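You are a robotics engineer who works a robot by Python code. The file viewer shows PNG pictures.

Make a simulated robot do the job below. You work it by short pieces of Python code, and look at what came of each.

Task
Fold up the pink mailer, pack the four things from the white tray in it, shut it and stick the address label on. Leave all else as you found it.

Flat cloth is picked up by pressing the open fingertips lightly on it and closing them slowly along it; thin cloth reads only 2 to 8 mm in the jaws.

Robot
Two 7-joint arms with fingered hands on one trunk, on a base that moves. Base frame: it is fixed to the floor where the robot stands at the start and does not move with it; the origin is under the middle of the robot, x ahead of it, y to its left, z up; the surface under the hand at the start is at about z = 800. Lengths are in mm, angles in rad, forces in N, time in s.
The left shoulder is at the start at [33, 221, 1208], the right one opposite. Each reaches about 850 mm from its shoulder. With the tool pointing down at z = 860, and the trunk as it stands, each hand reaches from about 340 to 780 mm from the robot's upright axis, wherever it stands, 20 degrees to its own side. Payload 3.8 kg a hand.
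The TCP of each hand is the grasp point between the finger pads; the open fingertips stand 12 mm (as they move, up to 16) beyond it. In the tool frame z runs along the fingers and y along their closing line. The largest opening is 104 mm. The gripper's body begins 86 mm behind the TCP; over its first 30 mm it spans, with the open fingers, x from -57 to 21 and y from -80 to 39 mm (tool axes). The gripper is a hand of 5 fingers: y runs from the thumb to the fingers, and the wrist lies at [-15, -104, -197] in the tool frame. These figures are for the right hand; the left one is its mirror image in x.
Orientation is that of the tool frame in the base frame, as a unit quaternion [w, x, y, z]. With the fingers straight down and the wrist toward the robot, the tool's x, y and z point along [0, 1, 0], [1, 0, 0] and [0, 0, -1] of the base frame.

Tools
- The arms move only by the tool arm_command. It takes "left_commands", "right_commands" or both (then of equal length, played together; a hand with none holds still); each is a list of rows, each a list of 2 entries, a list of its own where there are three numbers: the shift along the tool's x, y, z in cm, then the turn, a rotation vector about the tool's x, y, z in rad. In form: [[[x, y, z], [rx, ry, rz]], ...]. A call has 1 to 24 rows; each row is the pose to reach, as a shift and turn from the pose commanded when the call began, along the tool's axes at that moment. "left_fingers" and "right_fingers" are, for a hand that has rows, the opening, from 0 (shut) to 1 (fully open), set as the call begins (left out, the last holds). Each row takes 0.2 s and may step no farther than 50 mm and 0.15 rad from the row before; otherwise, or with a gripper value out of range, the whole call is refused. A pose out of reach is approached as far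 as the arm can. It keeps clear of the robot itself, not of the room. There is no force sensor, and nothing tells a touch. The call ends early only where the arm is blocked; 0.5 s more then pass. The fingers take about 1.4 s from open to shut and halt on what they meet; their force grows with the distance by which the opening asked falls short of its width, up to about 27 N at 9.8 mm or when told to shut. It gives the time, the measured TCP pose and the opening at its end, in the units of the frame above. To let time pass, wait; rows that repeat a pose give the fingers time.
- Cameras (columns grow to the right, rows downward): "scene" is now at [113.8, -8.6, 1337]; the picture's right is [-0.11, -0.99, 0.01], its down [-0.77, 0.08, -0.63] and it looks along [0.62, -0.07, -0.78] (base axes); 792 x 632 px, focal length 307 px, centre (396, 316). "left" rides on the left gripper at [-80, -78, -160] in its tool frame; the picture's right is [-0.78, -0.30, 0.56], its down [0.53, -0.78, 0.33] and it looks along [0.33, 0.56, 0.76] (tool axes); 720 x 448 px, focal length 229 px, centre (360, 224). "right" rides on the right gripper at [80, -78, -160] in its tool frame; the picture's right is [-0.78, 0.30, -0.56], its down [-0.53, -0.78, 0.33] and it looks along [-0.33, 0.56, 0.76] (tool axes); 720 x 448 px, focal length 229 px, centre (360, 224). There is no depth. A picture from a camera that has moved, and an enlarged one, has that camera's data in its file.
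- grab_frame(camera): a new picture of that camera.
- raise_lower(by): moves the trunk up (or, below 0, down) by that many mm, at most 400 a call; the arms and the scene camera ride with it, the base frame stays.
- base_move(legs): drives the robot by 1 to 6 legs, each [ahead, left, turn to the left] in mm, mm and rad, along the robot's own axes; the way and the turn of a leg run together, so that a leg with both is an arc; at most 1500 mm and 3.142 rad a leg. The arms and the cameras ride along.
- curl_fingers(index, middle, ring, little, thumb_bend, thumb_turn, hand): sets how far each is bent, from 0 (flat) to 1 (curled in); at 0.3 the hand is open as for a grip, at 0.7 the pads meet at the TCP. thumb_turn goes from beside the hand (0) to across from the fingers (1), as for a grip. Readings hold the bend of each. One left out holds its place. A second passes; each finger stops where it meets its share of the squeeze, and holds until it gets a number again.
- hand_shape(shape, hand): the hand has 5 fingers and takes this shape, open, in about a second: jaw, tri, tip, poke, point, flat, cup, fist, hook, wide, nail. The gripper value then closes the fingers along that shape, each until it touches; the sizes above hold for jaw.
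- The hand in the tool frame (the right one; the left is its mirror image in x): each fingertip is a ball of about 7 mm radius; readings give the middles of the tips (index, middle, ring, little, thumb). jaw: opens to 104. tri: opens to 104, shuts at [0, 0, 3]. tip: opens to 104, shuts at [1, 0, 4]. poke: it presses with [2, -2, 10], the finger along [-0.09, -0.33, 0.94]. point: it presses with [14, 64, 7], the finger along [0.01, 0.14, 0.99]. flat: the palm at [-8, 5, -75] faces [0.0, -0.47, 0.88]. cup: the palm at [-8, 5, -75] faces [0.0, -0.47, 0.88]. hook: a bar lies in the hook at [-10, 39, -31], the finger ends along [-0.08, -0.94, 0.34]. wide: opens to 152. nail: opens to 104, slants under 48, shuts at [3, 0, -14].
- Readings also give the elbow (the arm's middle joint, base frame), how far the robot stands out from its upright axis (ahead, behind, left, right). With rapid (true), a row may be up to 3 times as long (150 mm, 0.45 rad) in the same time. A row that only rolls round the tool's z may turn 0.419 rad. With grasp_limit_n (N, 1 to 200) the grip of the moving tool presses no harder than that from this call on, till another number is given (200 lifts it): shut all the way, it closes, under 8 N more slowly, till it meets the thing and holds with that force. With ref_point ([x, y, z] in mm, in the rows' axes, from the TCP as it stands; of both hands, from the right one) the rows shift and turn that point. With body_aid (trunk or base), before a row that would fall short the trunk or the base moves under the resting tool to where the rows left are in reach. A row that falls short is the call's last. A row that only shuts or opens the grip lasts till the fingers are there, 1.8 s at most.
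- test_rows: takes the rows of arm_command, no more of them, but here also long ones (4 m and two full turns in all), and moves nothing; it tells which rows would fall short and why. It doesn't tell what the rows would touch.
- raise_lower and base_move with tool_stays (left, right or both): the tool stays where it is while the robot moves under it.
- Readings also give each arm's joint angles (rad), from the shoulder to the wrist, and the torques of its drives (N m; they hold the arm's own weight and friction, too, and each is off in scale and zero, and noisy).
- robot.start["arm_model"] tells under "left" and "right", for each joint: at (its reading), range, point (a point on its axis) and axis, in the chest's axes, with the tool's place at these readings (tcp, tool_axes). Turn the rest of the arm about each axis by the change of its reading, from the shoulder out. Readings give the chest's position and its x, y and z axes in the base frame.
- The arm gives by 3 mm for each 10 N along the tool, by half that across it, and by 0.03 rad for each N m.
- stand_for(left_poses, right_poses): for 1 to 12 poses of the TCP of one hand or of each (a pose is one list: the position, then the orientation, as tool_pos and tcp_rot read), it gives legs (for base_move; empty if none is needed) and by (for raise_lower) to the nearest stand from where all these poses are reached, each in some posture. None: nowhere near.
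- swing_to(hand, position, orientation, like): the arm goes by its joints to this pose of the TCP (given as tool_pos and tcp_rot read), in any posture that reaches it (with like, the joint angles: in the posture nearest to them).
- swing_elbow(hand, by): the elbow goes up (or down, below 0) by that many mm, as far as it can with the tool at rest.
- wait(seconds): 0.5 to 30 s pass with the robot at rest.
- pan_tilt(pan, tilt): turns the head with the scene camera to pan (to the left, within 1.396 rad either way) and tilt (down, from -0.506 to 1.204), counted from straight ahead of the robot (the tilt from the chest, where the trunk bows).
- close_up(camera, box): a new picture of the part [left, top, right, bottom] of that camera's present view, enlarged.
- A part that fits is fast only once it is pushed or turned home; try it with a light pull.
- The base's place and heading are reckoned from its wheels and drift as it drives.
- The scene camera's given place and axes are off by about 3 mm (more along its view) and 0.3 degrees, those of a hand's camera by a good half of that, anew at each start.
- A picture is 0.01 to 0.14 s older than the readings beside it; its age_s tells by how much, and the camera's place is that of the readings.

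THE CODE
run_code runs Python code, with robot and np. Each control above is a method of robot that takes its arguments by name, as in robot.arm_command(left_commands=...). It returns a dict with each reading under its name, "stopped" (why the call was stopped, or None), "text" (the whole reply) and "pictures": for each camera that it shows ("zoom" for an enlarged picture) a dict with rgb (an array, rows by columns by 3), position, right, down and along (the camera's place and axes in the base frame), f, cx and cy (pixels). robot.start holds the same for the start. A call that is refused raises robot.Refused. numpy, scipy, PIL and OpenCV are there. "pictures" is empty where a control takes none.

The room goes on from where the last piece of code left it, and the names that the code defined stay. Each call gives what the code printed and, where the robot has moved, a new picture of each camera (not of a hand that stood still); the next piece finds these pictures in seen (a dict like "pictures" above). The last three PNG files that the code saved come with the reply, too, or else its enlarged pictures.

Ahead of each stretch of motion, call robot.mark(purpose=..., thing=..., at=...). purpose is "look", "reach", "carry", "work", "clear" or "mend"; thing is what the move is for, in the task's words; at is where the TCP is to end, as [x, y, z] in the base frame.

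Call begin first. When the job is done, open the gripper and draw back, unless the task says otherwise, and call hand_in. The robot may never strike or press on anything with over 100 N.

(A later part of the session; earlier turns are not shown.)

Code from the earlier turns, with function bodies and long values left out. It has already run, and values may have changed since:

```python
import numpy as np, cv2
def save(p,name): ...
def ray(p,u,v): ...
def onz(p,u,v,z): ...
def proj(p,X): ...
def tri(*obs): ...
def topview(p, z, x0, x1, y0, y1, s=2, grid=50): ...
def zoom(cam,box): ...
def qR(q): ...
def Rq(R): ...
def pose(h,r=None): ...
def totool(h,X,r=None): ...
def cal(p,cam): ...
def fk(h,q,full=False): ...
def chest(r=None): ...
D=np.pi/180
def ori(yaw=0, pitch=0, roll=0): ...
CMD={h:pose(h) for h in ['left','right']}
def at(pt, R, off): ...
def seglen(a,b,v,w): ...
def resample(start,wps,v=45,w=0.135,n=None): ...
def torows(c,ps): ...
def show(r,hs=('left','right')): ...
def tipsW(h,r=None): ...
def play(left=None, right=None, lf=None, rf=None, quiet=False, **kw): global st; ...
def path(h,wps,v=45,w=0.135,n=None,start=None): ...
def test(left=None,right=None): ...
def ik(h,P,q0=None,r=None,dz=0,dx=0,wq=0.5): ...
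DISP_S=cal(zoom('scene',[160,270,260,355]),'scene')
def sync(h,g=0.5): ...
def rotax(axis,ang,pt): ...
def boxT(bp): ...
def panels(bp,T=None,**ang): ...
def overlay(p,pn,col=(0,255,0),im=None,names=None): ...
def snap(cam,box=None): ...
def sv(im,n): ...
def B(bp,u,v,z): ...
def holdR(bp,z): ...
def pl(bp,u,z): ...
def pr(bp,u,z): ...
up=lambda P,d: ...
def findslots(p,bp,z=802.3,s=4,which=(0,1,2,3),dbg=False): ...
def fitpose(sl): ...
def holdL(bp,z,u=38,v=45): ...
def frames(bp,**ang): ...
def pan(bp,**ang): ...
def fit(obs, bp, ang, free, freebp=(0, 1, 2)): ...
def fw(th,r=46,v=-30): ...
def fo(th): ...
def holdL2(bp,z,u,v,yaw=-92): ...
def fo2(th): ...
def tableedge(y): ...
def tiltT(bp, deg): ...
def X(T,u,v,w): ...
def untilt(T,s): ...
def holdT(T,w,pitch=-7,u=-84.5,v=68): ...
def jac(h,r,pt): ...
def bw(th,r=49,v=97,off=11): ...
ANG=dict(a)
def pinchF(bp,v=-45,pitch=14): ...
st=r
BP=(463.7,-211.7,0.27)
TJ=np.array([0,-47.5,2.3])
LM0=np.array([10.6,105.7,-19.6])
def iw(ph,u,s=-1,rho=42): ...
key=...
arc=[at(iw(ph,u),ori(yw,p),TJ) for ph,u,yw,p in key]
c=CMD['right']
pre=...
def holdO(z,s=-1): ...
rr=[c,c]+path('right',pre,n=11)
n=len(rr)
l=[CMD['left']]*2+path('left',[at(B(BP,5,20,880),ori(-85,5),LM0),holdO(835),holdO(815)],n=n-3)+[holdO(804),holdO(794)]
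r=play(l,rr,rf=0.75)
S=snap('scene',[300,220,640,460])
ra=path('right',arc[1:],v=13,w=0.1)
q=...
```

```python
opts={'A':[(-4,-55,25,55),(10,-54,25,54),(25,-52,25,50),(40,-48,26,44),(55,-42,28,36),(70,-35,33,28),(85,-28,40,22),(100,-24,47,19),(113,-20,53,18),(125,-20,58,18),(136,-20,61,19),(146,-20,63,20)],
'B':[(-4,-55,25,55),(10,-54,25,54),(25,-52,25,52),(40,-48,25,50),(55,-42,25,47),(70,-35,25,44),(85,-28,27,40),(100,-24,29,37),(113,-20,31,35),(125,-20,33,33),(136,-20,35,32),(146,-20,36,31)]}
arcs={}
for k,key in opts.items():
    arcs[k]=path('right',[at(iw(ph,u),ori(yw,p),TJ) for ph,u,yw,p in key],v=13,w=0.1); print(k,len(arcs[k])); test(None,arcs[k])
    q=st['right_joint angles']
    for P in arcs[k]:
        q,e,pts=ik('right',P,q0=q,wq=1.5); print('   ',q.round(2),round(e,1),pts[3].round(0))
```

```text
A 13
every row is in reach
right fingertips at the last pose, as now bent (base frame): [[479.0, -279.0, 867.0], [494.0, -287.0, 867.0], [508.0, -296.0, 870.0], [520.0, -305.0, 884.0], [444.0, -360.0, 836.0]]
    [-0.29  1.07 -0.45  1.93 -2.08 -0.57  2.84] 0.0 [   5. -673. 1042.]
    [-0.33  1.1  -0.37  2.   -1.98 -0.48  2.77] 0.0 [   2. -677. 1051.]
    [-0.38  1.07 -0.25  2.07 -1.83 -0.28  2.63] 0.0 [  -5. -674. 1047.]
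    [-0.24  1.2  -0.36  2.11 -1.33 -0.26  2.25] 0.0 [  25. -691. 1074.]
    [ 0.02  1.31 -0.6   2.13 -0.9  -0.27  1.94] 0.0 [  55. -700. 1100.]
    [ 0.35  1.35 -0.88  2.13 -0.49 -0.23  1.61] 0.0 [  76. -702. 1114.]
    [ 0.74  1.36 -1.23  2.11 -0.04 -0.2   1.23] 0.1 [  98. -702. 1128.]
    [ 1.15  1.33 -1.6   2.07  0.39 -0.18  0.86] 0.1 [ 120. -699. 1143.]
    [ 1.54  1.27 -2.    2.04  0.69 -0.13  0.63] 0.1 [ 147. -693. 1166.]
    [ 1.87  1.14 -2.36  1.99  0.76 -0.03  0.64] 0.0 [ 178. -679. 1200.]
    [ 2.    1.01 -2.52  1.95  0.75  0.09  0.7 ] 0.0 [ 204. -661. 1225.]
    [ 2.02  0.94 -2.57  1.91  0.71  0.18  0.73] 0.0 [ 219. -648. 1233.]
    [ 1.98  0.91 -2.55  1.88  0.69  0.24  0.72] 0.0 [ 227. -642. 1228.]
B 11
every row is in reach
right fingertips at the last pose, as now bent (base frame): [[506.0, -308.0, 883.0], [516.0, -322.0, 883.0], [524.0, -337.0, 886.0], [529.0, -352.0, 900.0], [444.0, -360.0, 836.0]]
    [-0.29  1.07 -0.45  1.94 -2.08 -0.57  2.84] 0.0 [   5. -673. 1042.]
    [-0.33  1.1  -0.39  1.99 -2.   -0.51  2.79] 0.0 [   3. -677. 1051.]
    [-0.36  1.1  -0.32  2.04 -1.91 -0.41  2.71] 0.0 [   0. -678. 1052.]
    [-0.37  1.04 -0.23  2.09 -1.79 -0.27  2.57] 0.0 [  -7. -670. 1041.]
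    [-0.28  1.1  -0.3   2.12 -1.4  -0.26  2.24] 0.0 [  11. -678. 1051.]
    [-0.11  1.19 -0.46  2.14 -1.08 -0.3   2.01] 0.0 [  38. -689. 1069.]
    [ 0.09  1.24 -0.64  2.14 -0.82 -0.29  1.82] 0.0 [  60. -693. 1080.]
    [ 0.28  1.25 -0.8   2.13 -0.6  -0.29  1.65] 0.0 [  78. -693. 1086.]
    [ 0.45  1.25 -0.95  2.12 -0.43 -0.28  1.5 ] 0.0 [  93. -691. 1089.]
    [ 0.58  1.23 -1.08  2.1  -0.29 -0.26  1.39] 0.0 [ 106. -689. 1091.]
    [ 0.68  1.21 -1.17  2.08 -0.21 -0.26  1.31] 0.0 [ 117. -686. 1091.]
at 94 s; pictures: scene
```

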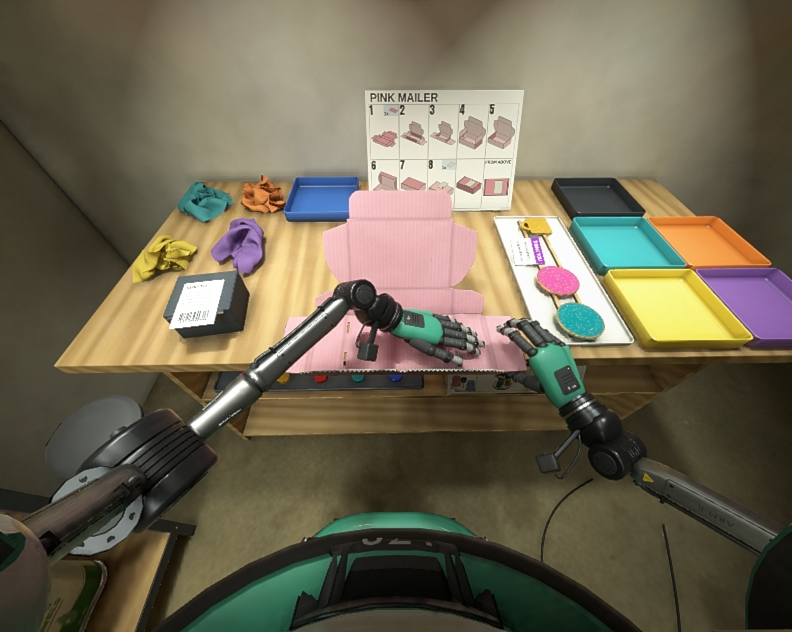

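```python
robot.mark(purpose='work',thing='right side wall of the pink mailer',at=list(arcs['B'][-1][0]))
c=CMD['left']
r=play([(c[0]+[0,2,-3],c[1]),(c[0]+[0,4,-6],c[1])],[CMD['right']]+arcs['B'][:6])
print(r['right_fingertips'],tipsW('left').round(1),tipsW('right').round(1),r['right_joint torques'])
S=snap('scene',[400,260,600,420]); sv(overlay(S,pan(BP,tR=35,iR=35,**{k:v for k,v in ANG.items() if k not in('tR','iR')})),'t1.png')
sv(snap('right',[240,170,460,350])['rgb'],'t2.png'); sv(snap('left',[260,30,440,210])['rgb'],'t3.png')
```

```text
t 96.5 stopped None
left pos [ 441.4 -269.1  767.5] err [ 4.4 -7.3 10.8] roterr [-3.5 -1.7  0.7] w 0.0 q [0.599, 0.23, -0.771, 1.389, 1.199, -1.134, -0.963] elbow [195.2, 66.6, 951.0]
right pos [ 461.9 -396.1  875.9] err [-1.4 -1.1  1.2] roterr [-0.4  0.1 -0.1] w 77.7 q [-0.178, 1.15, -0.379, 2.14, -1.025, -0.257, 1.918] elbow [30.4, -684.5, 1058.3]
[[5.9, 45.4, 3.8], [-10.9, 45.8, 4.2], [-28.3, 46.2, 0.0], [-42.9, 47.9, -13.8], [-2.0, -43.9, 3.3]] [[ 436.3 -359.2  809.3]
 [ 459.5 -370.5  807.5]
 [ 480.9 -359.2  808.5]
 [ 502.1 -333.5  813.1]
 [ 407.4 -318.2  826.9]] [[ 492.  -374.8  903.3]
 [ 499.8 -389.7  903.4]
 [ 505.1 -406.4  906.9]
 [ 504.3 -422.9  918.4]
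 [ 435.4 -411.4  844.2]] [4.57, 5.27, 5.16, 4.79, -0.28, -0.22, 0.1]
at 97 s; pictures: scene, right, left, t1.png, t2.png, t3.png
```

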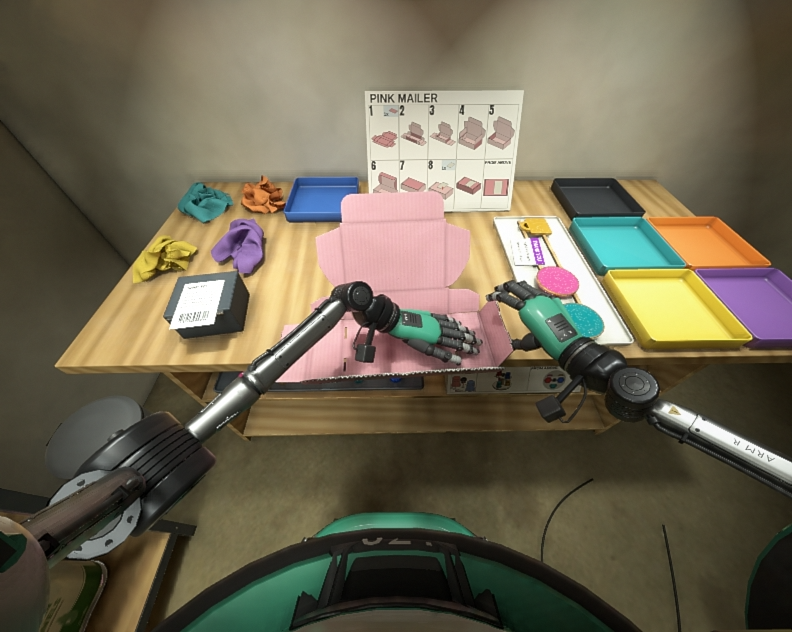

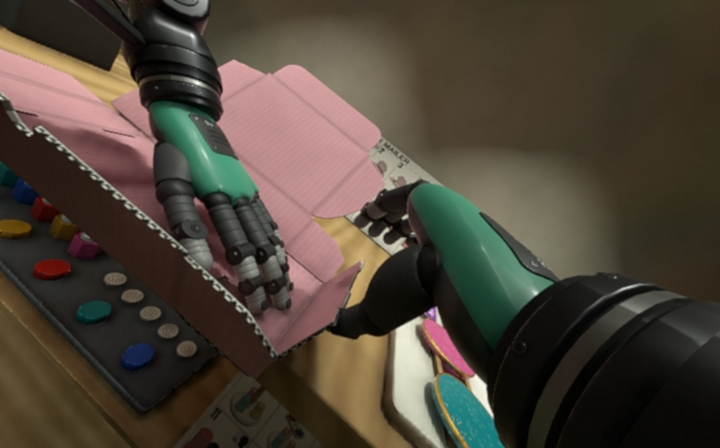

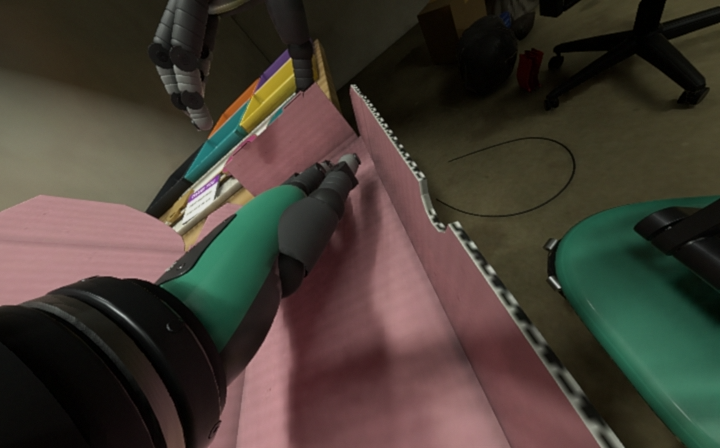

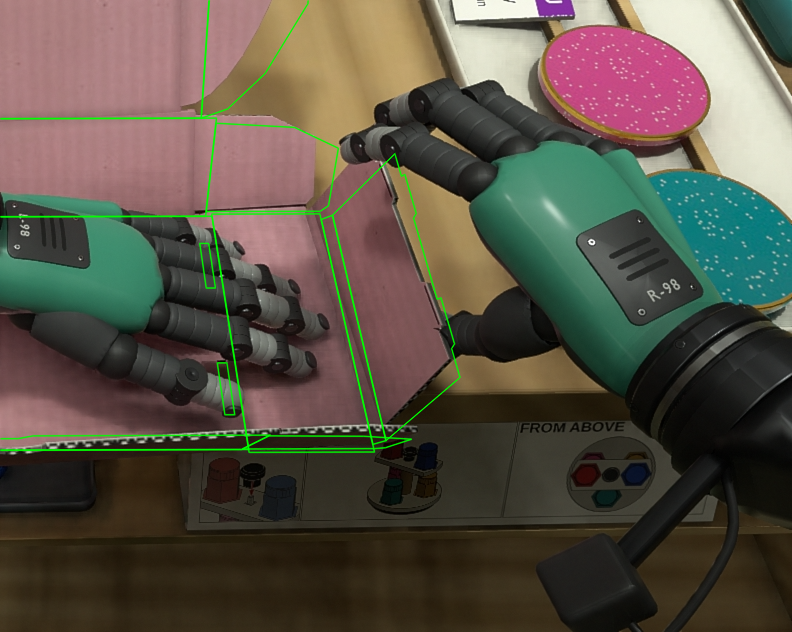

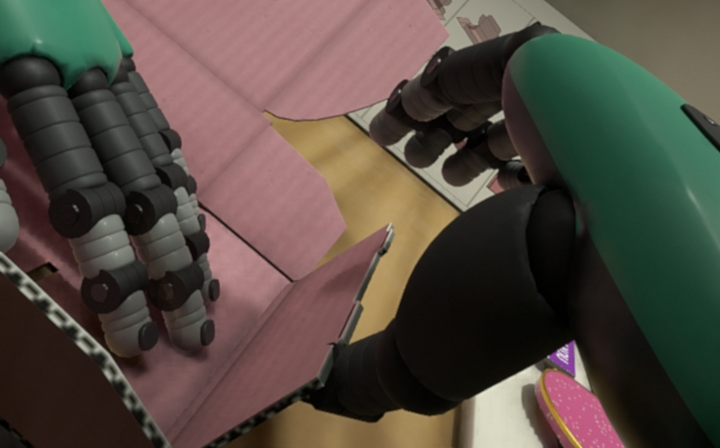

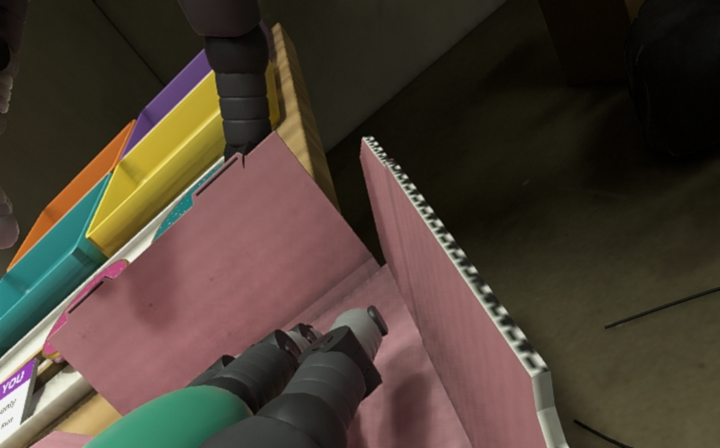

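```python
S0_=snap('scene'); Rz=snap('right',[240,170,460,350]); Lz=snap('left',[260,30,440,210])
obs=[(S0_,346,331,'floor',37.6,109.5),(S0_,346,364,'floor',-37.6,109.5),(S0_,277,380.5,'iL',-66,238.5),(S0_,286,325,'iL',66,238.5),(S,305,207,'oR',72.5,-175.5),(S,198,212,'oR',72.5,-116),(S,452,355,'iR',-66,-238.5),(Rz,392,224,'iR',66,-238.5),(Lz,276,131,'iR',-66,-238.5),(Lz,387,264,'oR',-72.5,-175.5),(Lz,52,333,'iR',66,-238.5),(Rz,293,280,'oR',72.5,-175.5)]
b,a=fit(obs,BP,dict(ANG,tR=35,iR=35),['tR','iR','oR'],(0,1,2)); BP=b[:3]
print(X(np.linalg.inv(frames(b,**a)['iR']),*tipsW('right')[4]), X(np.linalg.inv(frames(b,**a)['floor']),*tipsW('left')[1]))
```

```text
bp [ 459.1 -211.3    3.9  802.3    0.     0. ] {'tR': 72.2, 'iR': 0.8, 'oR': 0.0} res [1.9 2.4 5.7 2.1 2.1 2.1 1.4 1.5 0.2 0.4 2.8 2.8]
[ -37.27248519 -222.06813096   -9.20223032] [ -10.44544091 -158.84031072    5.24753223]
at 97 s; pictures: 241_zoom.png, 242_zoom.png
```

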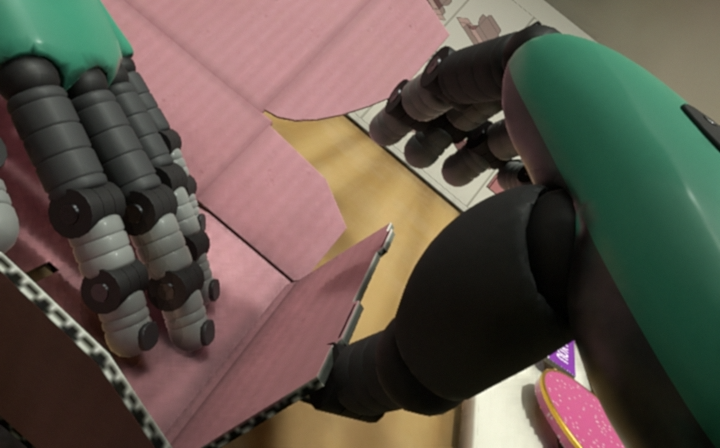

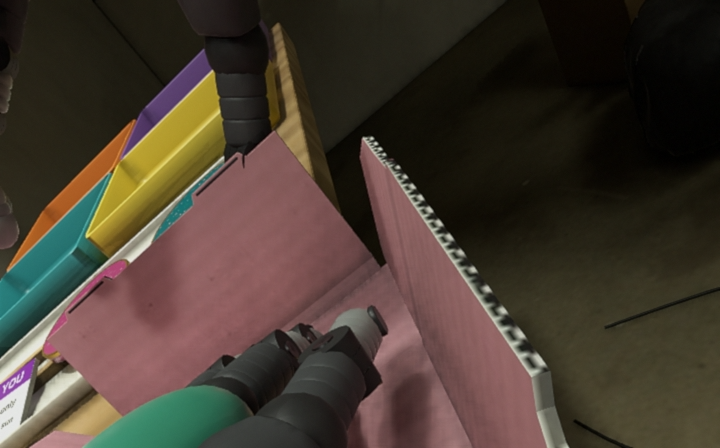

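```python
TJ=np.array([0,-46,2.8])
def iw(ph,u,s=-1,rho=45): return B(BP,u,s*(175.5+rho*np.cos(ph*D)+10*np.sin(ph*D)),803+rho*np.sin(ph*D)-10*np.cos(ph*D))
key=[(86,-30,29,40),(100,-24,31,37),(113,-18,34,35),(125,-14,37,33),(136,-12,39,32),(146,-12,40,31),(154,-12,41,31)]
ra=path('right',[at(iw(ph,u),ori(yw,p),TJ) for ph,u,yw,p in key],v=10,w=0.1); test(None,ra)
r=play(None,ra)
print(r['right_fingertips'],tipsW('left').round(1),tipsW('right').round(1),r['right_joint torques'])
S=snap('scene',[400,260,600,420]); sv(overlay(S,pan(BP,**dict(ANG,tR=110,iR=35))),'t1.png')
Rz=snap('right',[220,170,440,370]); sv(Rz['rgb'],'t2.png'); Lz=snap('left',[260,30,440,210]); sv(Lz['rgb'],'t3.png')
```

```text
every row is in reach
right fingertips at the last pose, as now bent (base frame): [[512.0, -294.0, 879.0], [523.0, -307.0, 879.0], [533.0, -321.0, 882.0], [538.0, -336.0, 895.0], [459.0, -351.0, 833.0]]
t 98.9 stopped None
right pos [ 482.6 -329.7  864.9] err [-2.7 -3.4  7.1] roterr [-0.8  0.3 -0. ] w 79.5 q [0.892, 1.199, -1.37, 2.023, -0.101, -0.166, 1.237] elbow [138.3, -682.6, 1101.9]
[[5.9, 45.4, 3.8], [-10.9, 45.8, 4.2], [-28.3, 46.2, 0.0], [-42.9, 47.9, -13.8], [-2.8, -45.8, 3.2]] [[ 434.1 -357.9  812.7]
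 [ 457.2 -367.4  807.5]
 [ 479.5 -357.2  808.7]
 [ 500.6 -332.4  814.7]
 [ 405.8 -317.5  829. ]] [[ 509.7 -298.2  884.4]
 [ 521.1 -310.5  884.4]
 [ 531.2 -324.8  888.3]
 [ 536.6 -339.3  901.2]
 [ 455.9 -356.8  839.1]] [2.6, 1.76, 1.9, 2.64, 0.4, 0.15, 0.03]
at 99 s; pictures: scene, right, left, t1.png, t2.png, t3.png
```

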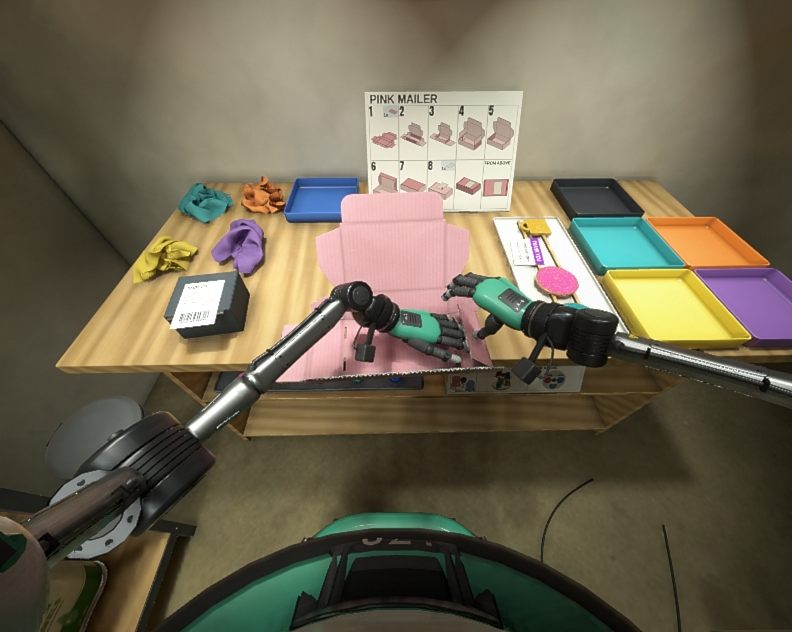

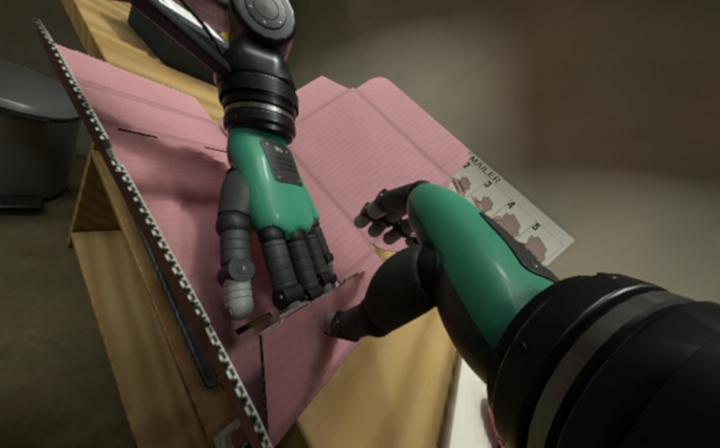

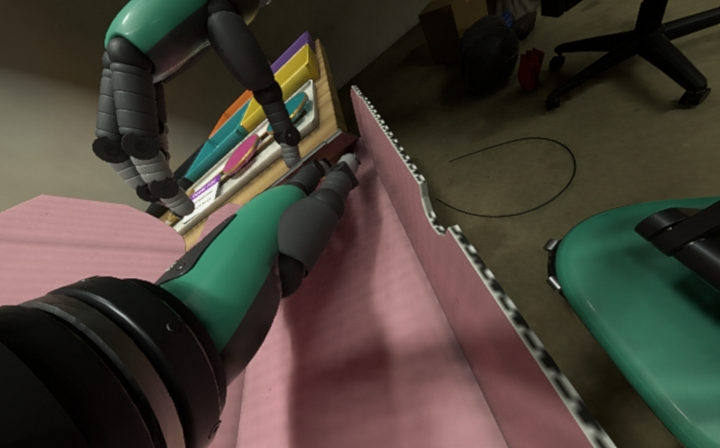

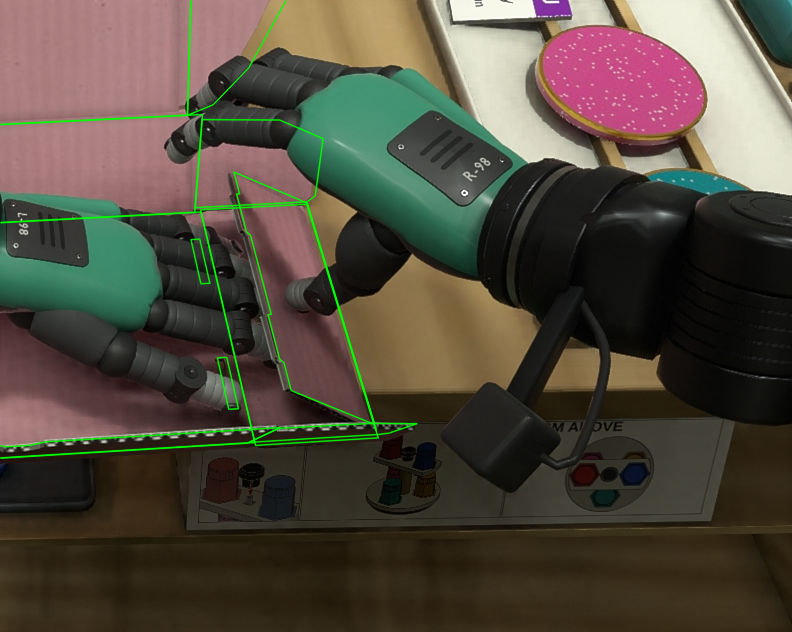

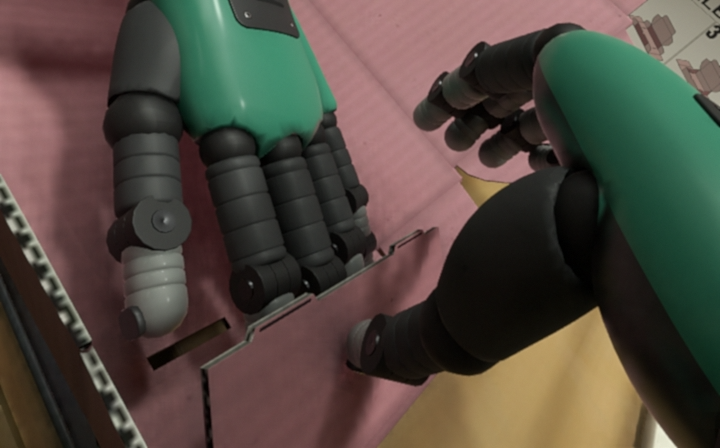

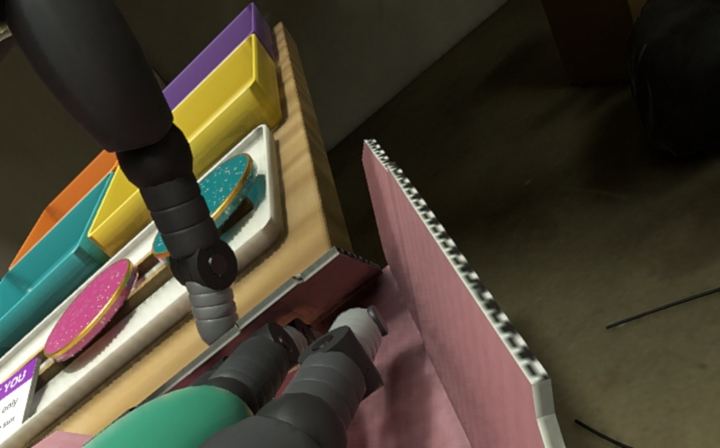

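```python
Lz=snap('left',[330,115,380,160]); sv(Lz['rgb'],'t3.png')
Rz=snap('right',[250,320,380,448]); sv(Rz['rgb'],'t2.png')
S=snap('scene',[455,295,515,380]); sv(S['rgb'],'t1.png')
```

```text
at 99 s; pictures: t3.png, t2.png, t1.png
```

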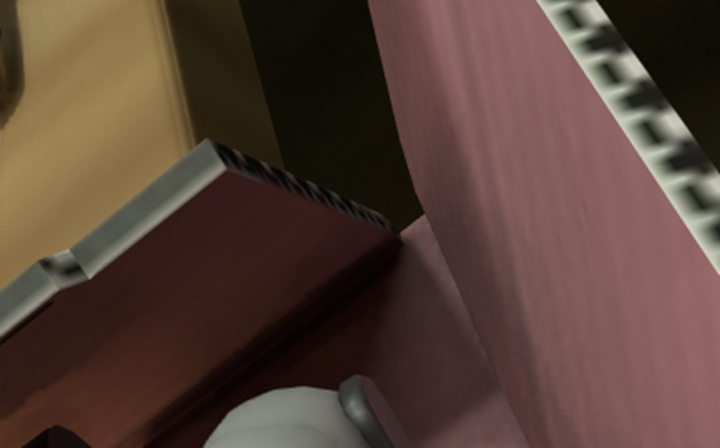

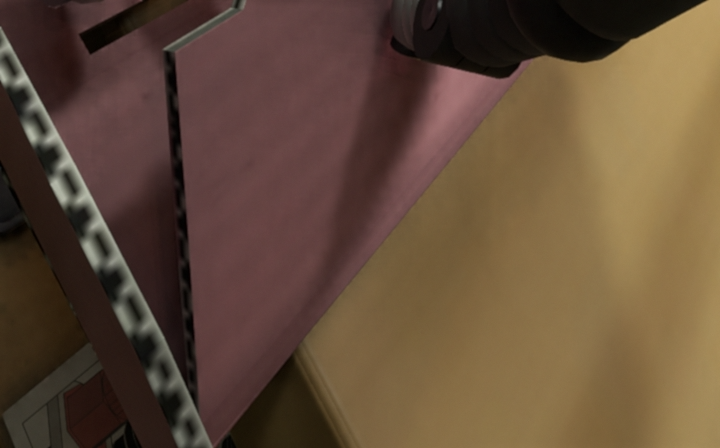

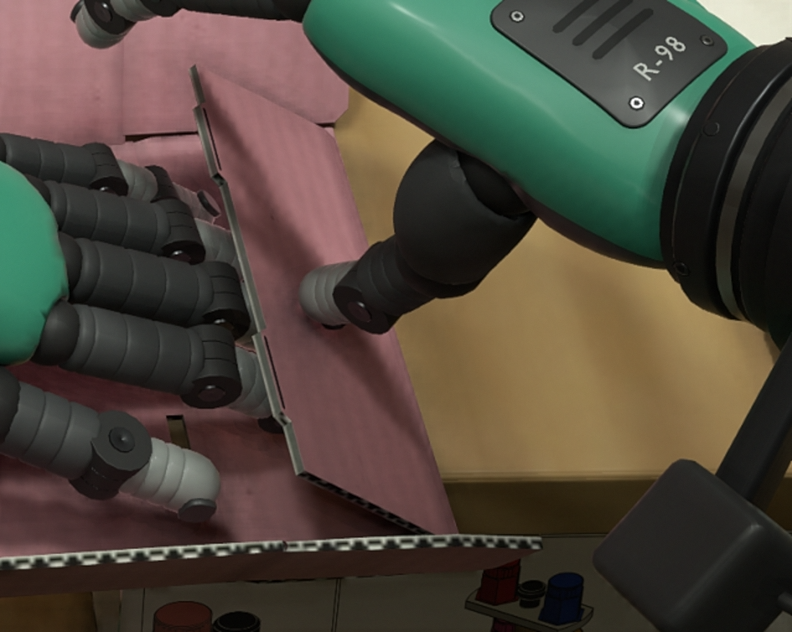

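```python
robot.mark(purpose='clear',thing='right side wall of the pink mailer',at=[470,-400,930])
rr=[at(iw(ph,-14,rho=rho),ori(41,31),TJ) for ph,rho in ((140,45),(120,46),(98,48),(76,52),(62,62))]
rr+=path('right',[at(B(BP,-10,-222,880),ori(40,22),TJ)],start=rr[-1],n=2)
def holdF(z,v=-62,u=6): return at(B(BP,u,v,z),ori(-88+BP[2],7,-4),LM0)
c=CMD['left']
l=[c]*3+[up(c,14),holdF(816,-150,-8),holdF(820,-115,-2),holdF(816,-75,5),holdF(806),holdF(797),holdF(790)]
r=play(l,rr)
print(tipsW('left').round(1))
S=snap('scene',[400,260,600,420]); sv(overlay(S,pan(BP,**dict(ANG,tR=67,iR=5))),'t1.png')
Rz=snap('right'); sv(overlay(Rz,pan(BP,**dict(ANG,tR=67,iR=5))),'t2.png'); Lz=snap('left',[240,20,440,200]); sv(Lz['rgb'],'t3.png')
```

```text
t 101.8 stopped None
left pos [ 445.9 -175.4  765.6] err [-0.1 -3.3  7.1] roterr [-2.5 -1.2 -0.4] w 0.0 q [0.524, 0.422, -0.665, 1.499, 1.288, -1.175, -1.026] elbow [174.4, 123.6, 951.4]
right pos [ 495.5 -406.9  902. ] err [-0.6 -0.2  2.2] roterr [-0.2 -0.1  0.1] w 77.5 q [2.091, 1.246, -2.513, 2.009, 0.04, -0.026, 1.433] elbow [148.2, -693.8, 1215.8]
[[ 445.1 -267.9  808.6]
 [ 467.7 -279.   807.9]
 [ 488.7 -266.6  809.1]
 [ 509.3 -237.7  810.4]
 [ 413.9 -227.1  824. ]]
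at 102 s; pictures: scene, right, left, t1.png, t2.png, t3.png
```

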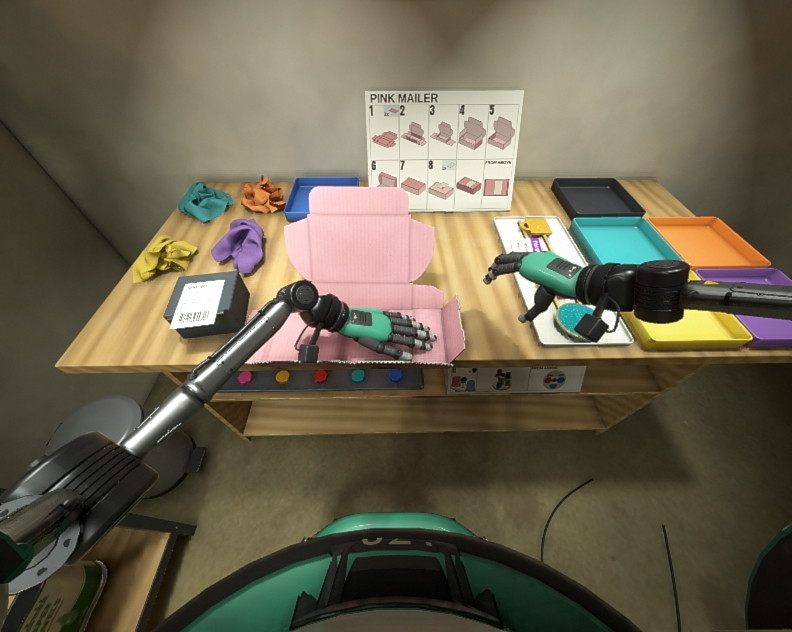

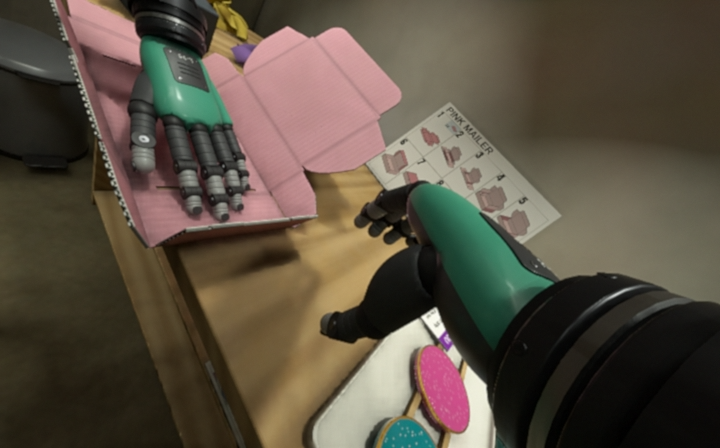

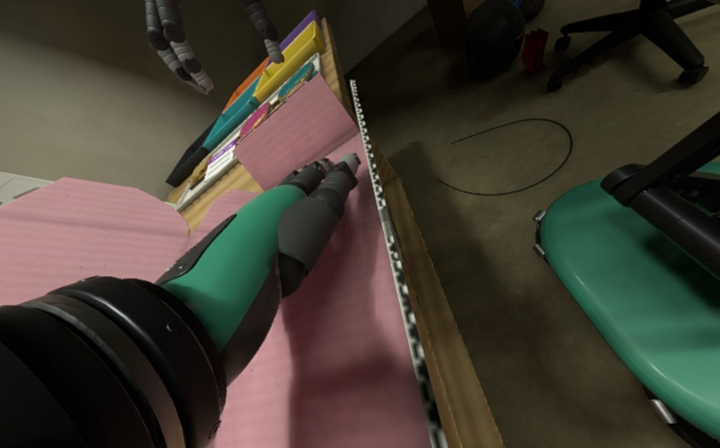

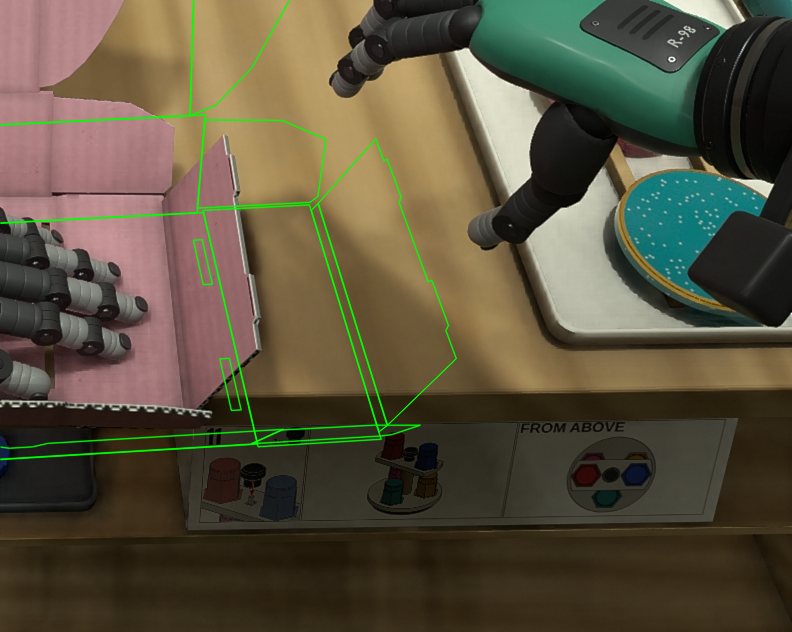

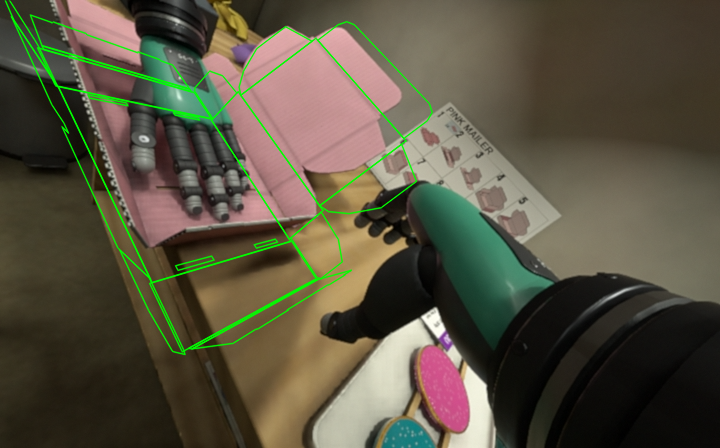

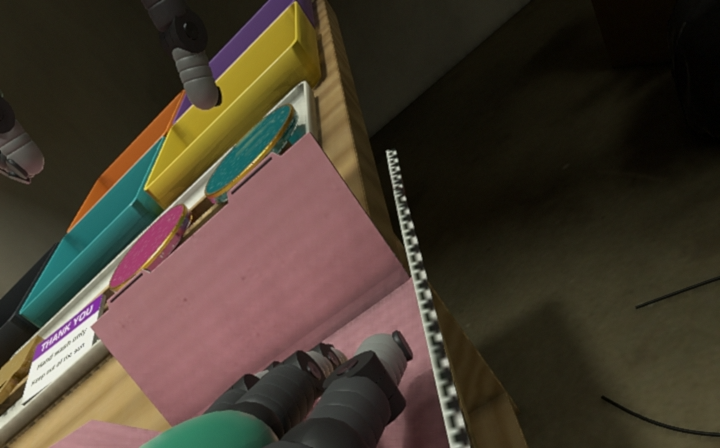

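```python
Rz=snap('right',[120,150,290,250]); sv(Rz['rgb'],'t1.png')
S=snap('scene',[150,255,330,385]); sv(S['rgb'],'t2.png')
S2_=snap('scene',[380,300,470,375]); sv(S2_['rgb'],'t3.png'); print(st['left_bend'],st['left_fingertips'],st['left_joint torques'])
```

```text
[0.0, 0.0, 0.0, 0.01, 0.7, 0.0] [[-11.8, 97.8, -26.5], [9.7, 110.9, -24.7], [31.7, 101.0, -28.8], [54.8, 75.0, -35.8], [-39.8, 57.2, -47.4]] [8.6, 1.81, 0.69, 2.47, -1.58, -0.18, 0.15]
at 102 s; pictures: t1.png, t2.png, t3.png
```

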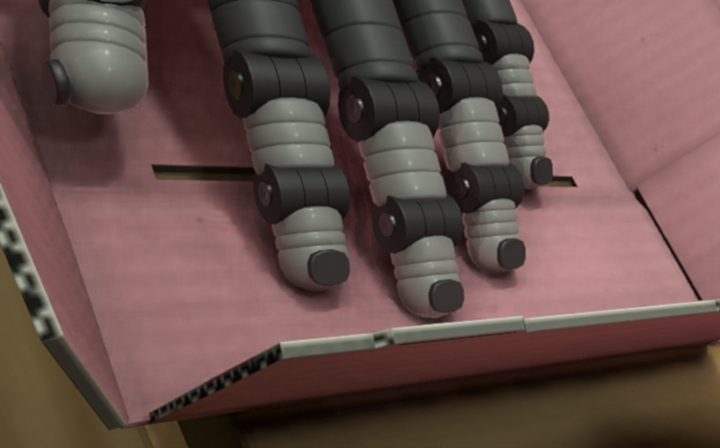

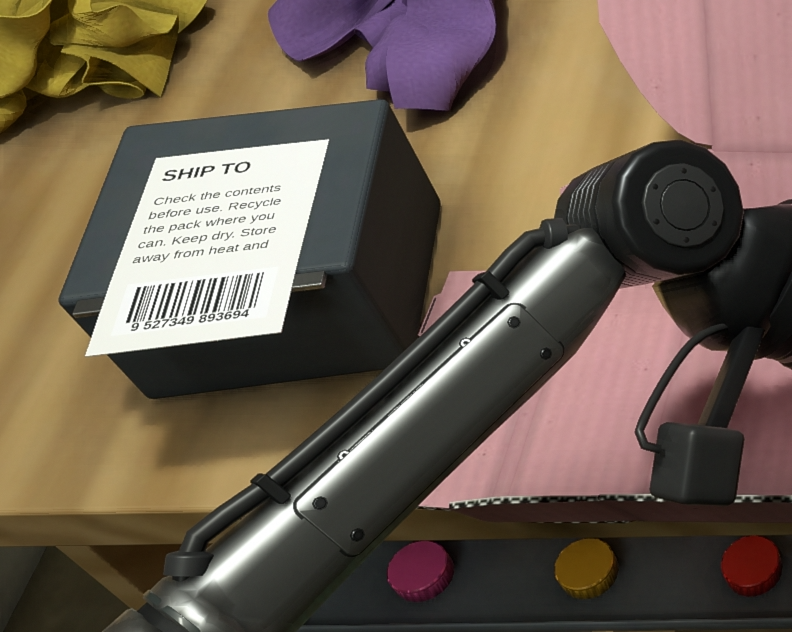

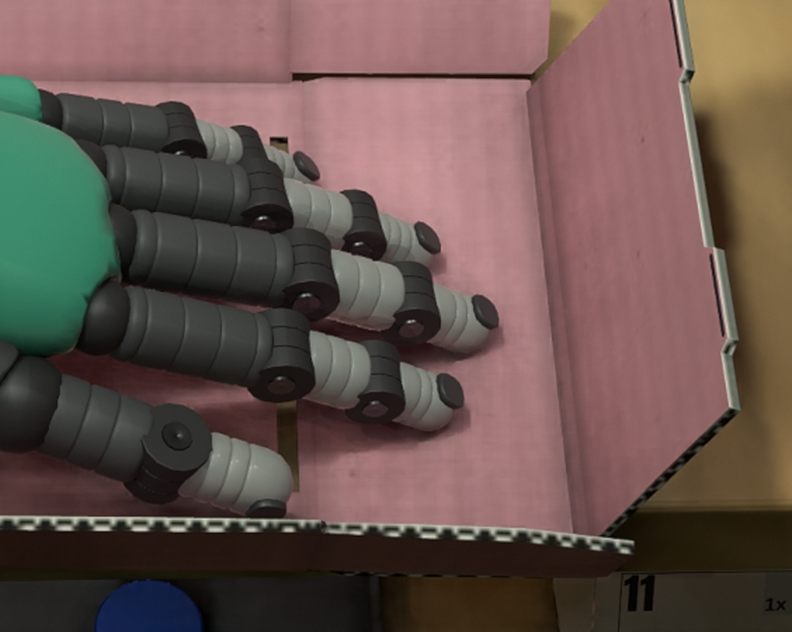

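```python
Sa=snap('scene',[400,260,600,420]); Sb=snap('scene',[150,255,330,385]); Sc=snap('scene',[380,300,470,375]); Rz=snap('right',[120,150,290,250]); Lz=snap('left',[240,20,440,200])
obs=[(Sc,528,80,'oR',72.5,-175.5),(Sc,303,79,'oR',72.5,-116),(Sc,279,137,'floor',52.3,-109.5),(Sb,449,271,'iL',66,238.5),(Sa,226,135,'iR',66,-238.5),(Sa,261,350,'iR',-66,-238.5),(Rz,153,171,'floor',-52.3,-109.5),(Rz,575,181,'floor',52.3,-109.5),(Rz,281,346,'iR',-66,-238.5),(Lz,310,135,'iR',-66,-238.5),(Lz,92,327,'iR',66,-238.5),(Sc,633,546,'eFR',-113,-179),(Sa,174,127,'eBR',113,-179),(Sb,450,506,'eFL',-113,179),(Rz,122,426,'oR',-72.5,-175.5)]
b,a=fit(obs,(475,-122,2),dict(ANG,tR=67,iR=5),['tR','iR','F','B'],(0,1,2)); BP=b[:3]; ANG=dict(a)
print(np.array([X(np.linalg.inv(frames(b,**a)['floor']),*t) for t in tipsW('left')]).round(1), B(BP,50,241,802),B(BP,25,241,802))
im=Sb['rgb'].copy()
for P in [(601.6,137.2,870),(492.7,119.4,870),(495,118,800),(579,251,870)]:
    cv2.drawMarker(im,tuple(int(x) for x in proj(Sb,P)),(255,0,0),cv2.MARKER_CROSS,12,1)
sv(overlay(Sb,pan(b,**a),im=im),'t1.png')
a1=topview(DISP_S,870,440,640,90,290,s=2.5,grid=20); a2=topview(Sb,870,440,640,90,290,s=2.5,grid=20); sv(np.hstack([a1,a2]),'t2.png')
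```

```text
bp [ 4.781e+02 -1.252e+02 -6.000e-01  8.023e+02  0.000e+00  0.000e+00] {'tR': 67.4, 'iR': 0.0, 'F': 68.5, 'B': 59.8} res [1.3 0.7 1.4 1.4 0.9 2.2 2.9 1.6 1.2 2.1 2.  0.6 0.2 1.6 2.6]
[[ -31.4 -143.     6.3]
 [  -8.7 -153.9    5.6]
 [  12.2 -141.2    6.8]
 [  32.5 -112.1    8.1]
 [ -63.  -102.6   21.7]] [530.69880953 115.21520082 802.        ] [505.7003164  115.48968432 802.        ]
at 102 s; pictures: t1.png, t2.png
```

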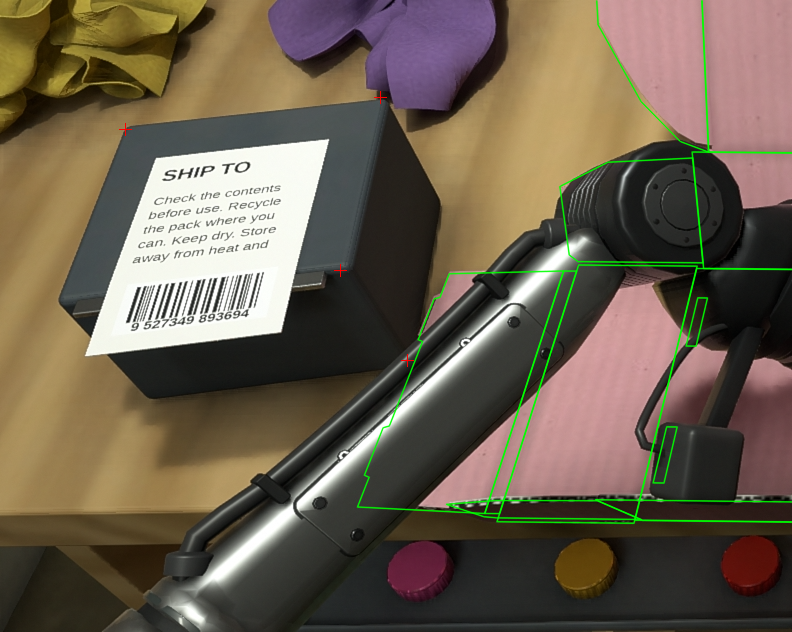

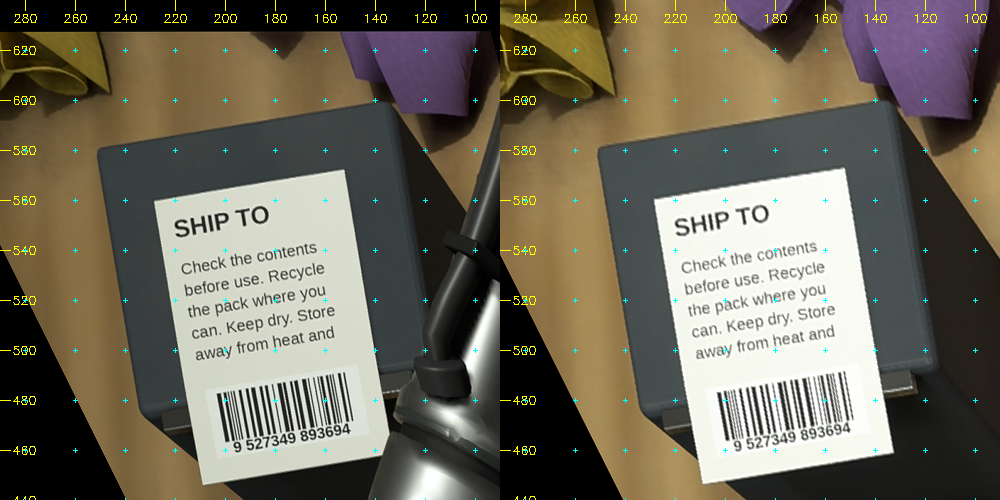

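```python
c=CMD['left']; p0=c[0]+c[1]@LM0; print(p0)
Rl=c[1]
wp=[p0+[0,0,12],p0+[0,0,24],p0+[-1,-6,26],p0+[-4,-20,26],p0+[-10,-40,26],p0+[-16,-60,26],p0+[-20,-74,26],p0+[-21,-78,26]]
robot.mark(purpose='mend',thing='pink mailer',at=list(at(wp[-1],Rl,LM0)[0]))
r=play([at(p,Rl,LM0) for p in wp],None)
print(tipsW('left').round(1),r['left_fingertips'],r['left_joint torques'])
S=snap('scene',[220,170,560,420]); sv(overlay(S,pan((460,-183,-0.6),**ANG)),'t1.png')
Rz=snap('right'); sv(overlay(Rz,pan((460,-183,-0.6),**ANG)),'t2.png')
```

```text
[ 469.28454853 -272.77053374  790.        ]
t 104.1 stopped None
left pos [ 423.7 -249.7  782.7] err [-1.3  0.4 -1.8] roterr [ 0.1 -0.2 -0.1] w 0.0 q [0.562, 0.307, -0.777, 1.566, 1.11, -1.171, -0.787] elbow [184.8, 89.1, 950.3]
[[ 425.1 -343.   818.8]
 [ 447.  -351.2  813.6]
 [ 467.7 -340.5  816.1]
 [ 488.2 -313.6  823.6]
 [ 393.  -304.2  839.2]] [[-10.5, 96.6, -24.0], [10.7, 106.4, -19.0], [32.2, 98.4, -23.9], [54.8, 75.0, -35.8], [-39.8, 57.2, -47.4]] [14.56, -2.44, 3.68, 7.07, 1.04, 0.4, 0.0]
at 104 s; pictures: scene, left, t1.png, t2.png
```

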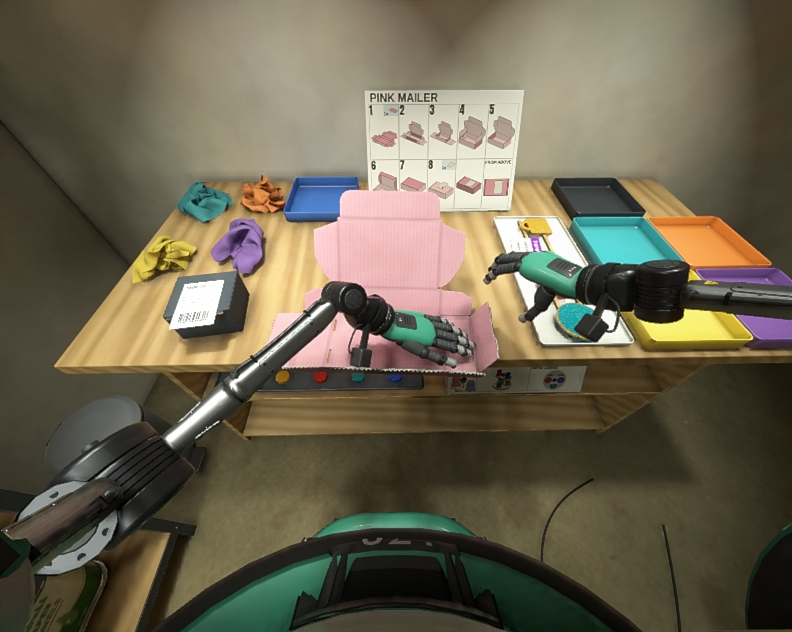

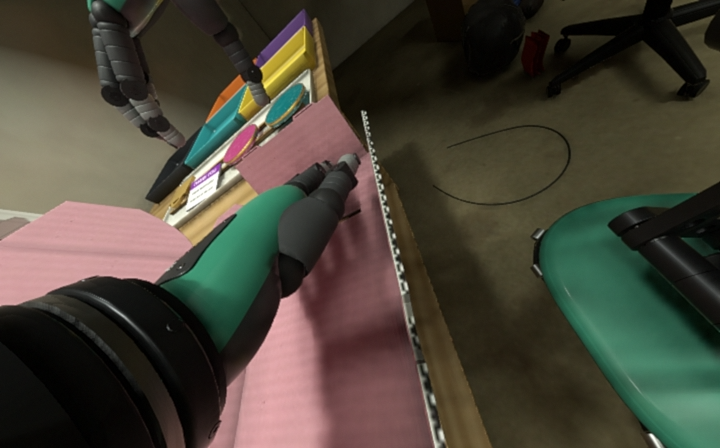

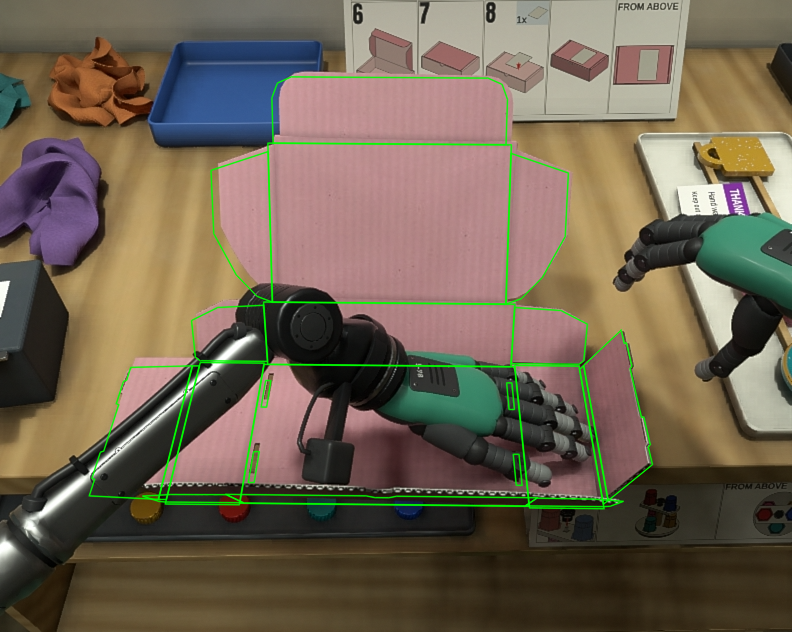

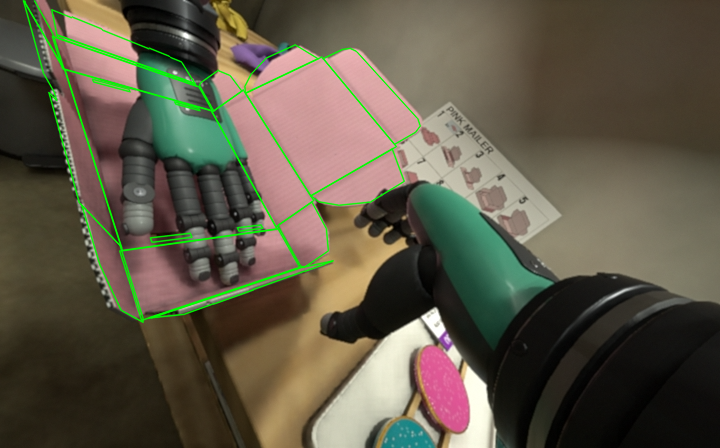

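```python
obs=[(S,269,387,'floor',37.6,109.5),(S,251,459,'floor',-37.6,109.5),(S,135,358,'iL',66,238.5),(S,622,331,'iR',66,-238.5),(S,652,463,'iR',-66,-238.5),(S,146,486,'eFL',-113,179),(S,586,322,'eBR',113,-179),(S,217,166,'dL',245,154.5),(S,570,173,'dR',245,-154.5),(S,516,305,'B',131,-112.5),
 (Rz,141,319,'oR',-72.5,-175.5),(Rz,329,233,'eBR',113,-179),(Rz,331,262,'iR',66,-238.5),(Rz,403,185,'dR',245,-154.5),(Rz,395,148,'lid',268,-104.5),(Rz,311,198,'B',131,-112.5),(Rz,329,58,'lid',268,104.5)]
b,a=fit(obs,(461,-184,-1.5),ANG,['F','B','lid','tR'],(0,1,2)); BP=b[:3]; ANG=dict(a)
RI=np.array([5.9,45.4,3.8])
def earpt(name,e,wall,h=32,rho=45,off=9.5):
    s=1 if name[-1]=='L' else -1; fb=name[1]
    F=frames(BP,**{fb:wall,name:e}); return X(F[name],(71+h)*(1 if fb=='B' else -1),s*(112.5+rho),-off)
keyB=[(0,66,53,72,-6),(12,74,52,72,-8),(28,78,50,70,-12),(46,76,48,66,-17),(66,70,46,58,-21),(86,64,44,50,-22),(104,60,44,42,-22),(122,57,44,33,-22),(138,55,44,25,-22),(152,54,44,18,-22)]
arcB=[at(earpt('eBR',e,w,rho=rho),ori(yw+BP[2],p),RI) for e,w,rho,yw,p in keyB]
Ti=np.linalg.inv(boxT(BP))
for P in arcB: print(X(Ti,*(P[0]+P[1]@RI)).round(0),X(Ti,*(P[0]+P[1]@TJ)).round(0))
preB=[at(B(BP,112,-215,862),ori(68,2),RI),at(B(BP,110,-192,832),ori(72,-5),RI),at(B(BP,108,-168,827),ori(72,-6),RI)]
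ra=path('right',preB,v=35); rb=path('right',arcB,v=14,w=0.12,start=preB[-1]); print(len(ra),len(rb))
test(None,(ra+rb)[:24])
q=st['right_joint angles']
for P in (ra+rb)[::3]:
    q,e,pts=ik('right',P,q0=q,wq=1.5); print('   ',q.round(2),round(e,1),pts[3].round(0))
```

```text
bp [ 465.  -181.2   -1.9  802.3    0.     0. ] {'F': 68.1, 'B': 66.4, 'lid': -18.9, 'tR': 65.7} res [ 2.5  0.9  1.7  0.7  2.   4.1  3.7  2.2  1.1  0.1  2.8 21.2  2.9  4.2
  3.1  3.1  7.8]
[  93. -166.   25.] [  70. -254.   36.]
[  78. -165.   31.] [  56. -253.   45.]
[  63. -161.   34.] [  38. -247.   54.]
[  52. -153.   38.] [  22. -235.   65.]
[  46. -140.   43.] [   6. -215.   77.]
[  46. -125.   48.] [  -4. -193.   83.]
[  48. -111.   50.] [ -11. -172.   85.]
[ 53. -97.  50.] [ -15. -148.   85.]
[ 59. -86.  47.] [ -15. -127.   82.]
[ 66. -78.  43.] [ -12. -110.   78.]
7 13
every row is in reach
right fingertips at the last pose, as now bent (base frame): [[529.0, -261.0, 845.0], [533.0, -277.0, 846.0], [539.0, -293.0, 849.0], [550.0, -306.0, 862.0], [448.0, -290.0, 881.0]]
    [ 2.13  1.13 -2.57  1.89 -0.13  0.11  1.62] 0.0 [ 172. -679. 1232.]
    [ 2.04  0.84 -2.56  1.48 -0.16  0.53  1.63] 0.0 [ 239. -628. 1245.]
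    [ 1.93  0.54 -2.57  1.26 -0.26  0.64  1.74] 0.0 [ 293. -558. 1237.]
    [ 2.04  0.61 -2.57  1.5  -0.55  0.55  2.06] 0.0 [ 277. -576. 1260.]
    [ 2.13  0.53 -2.57  1.65 -0.93  0.57  2.7 ] 0.0 [ 281. -556. 1287.]
    [ 2.14  0.41 -2.57  1.59 -0.88  0.61  3.  ] 26.3 [ 292. -524. 1297.]
    [ 2.04  0.32 -2.57  1.37 -0.6   0.65  3.  ] 87.1 [ 309. -497. 1274.]
at 104 s; pictures: scene
```

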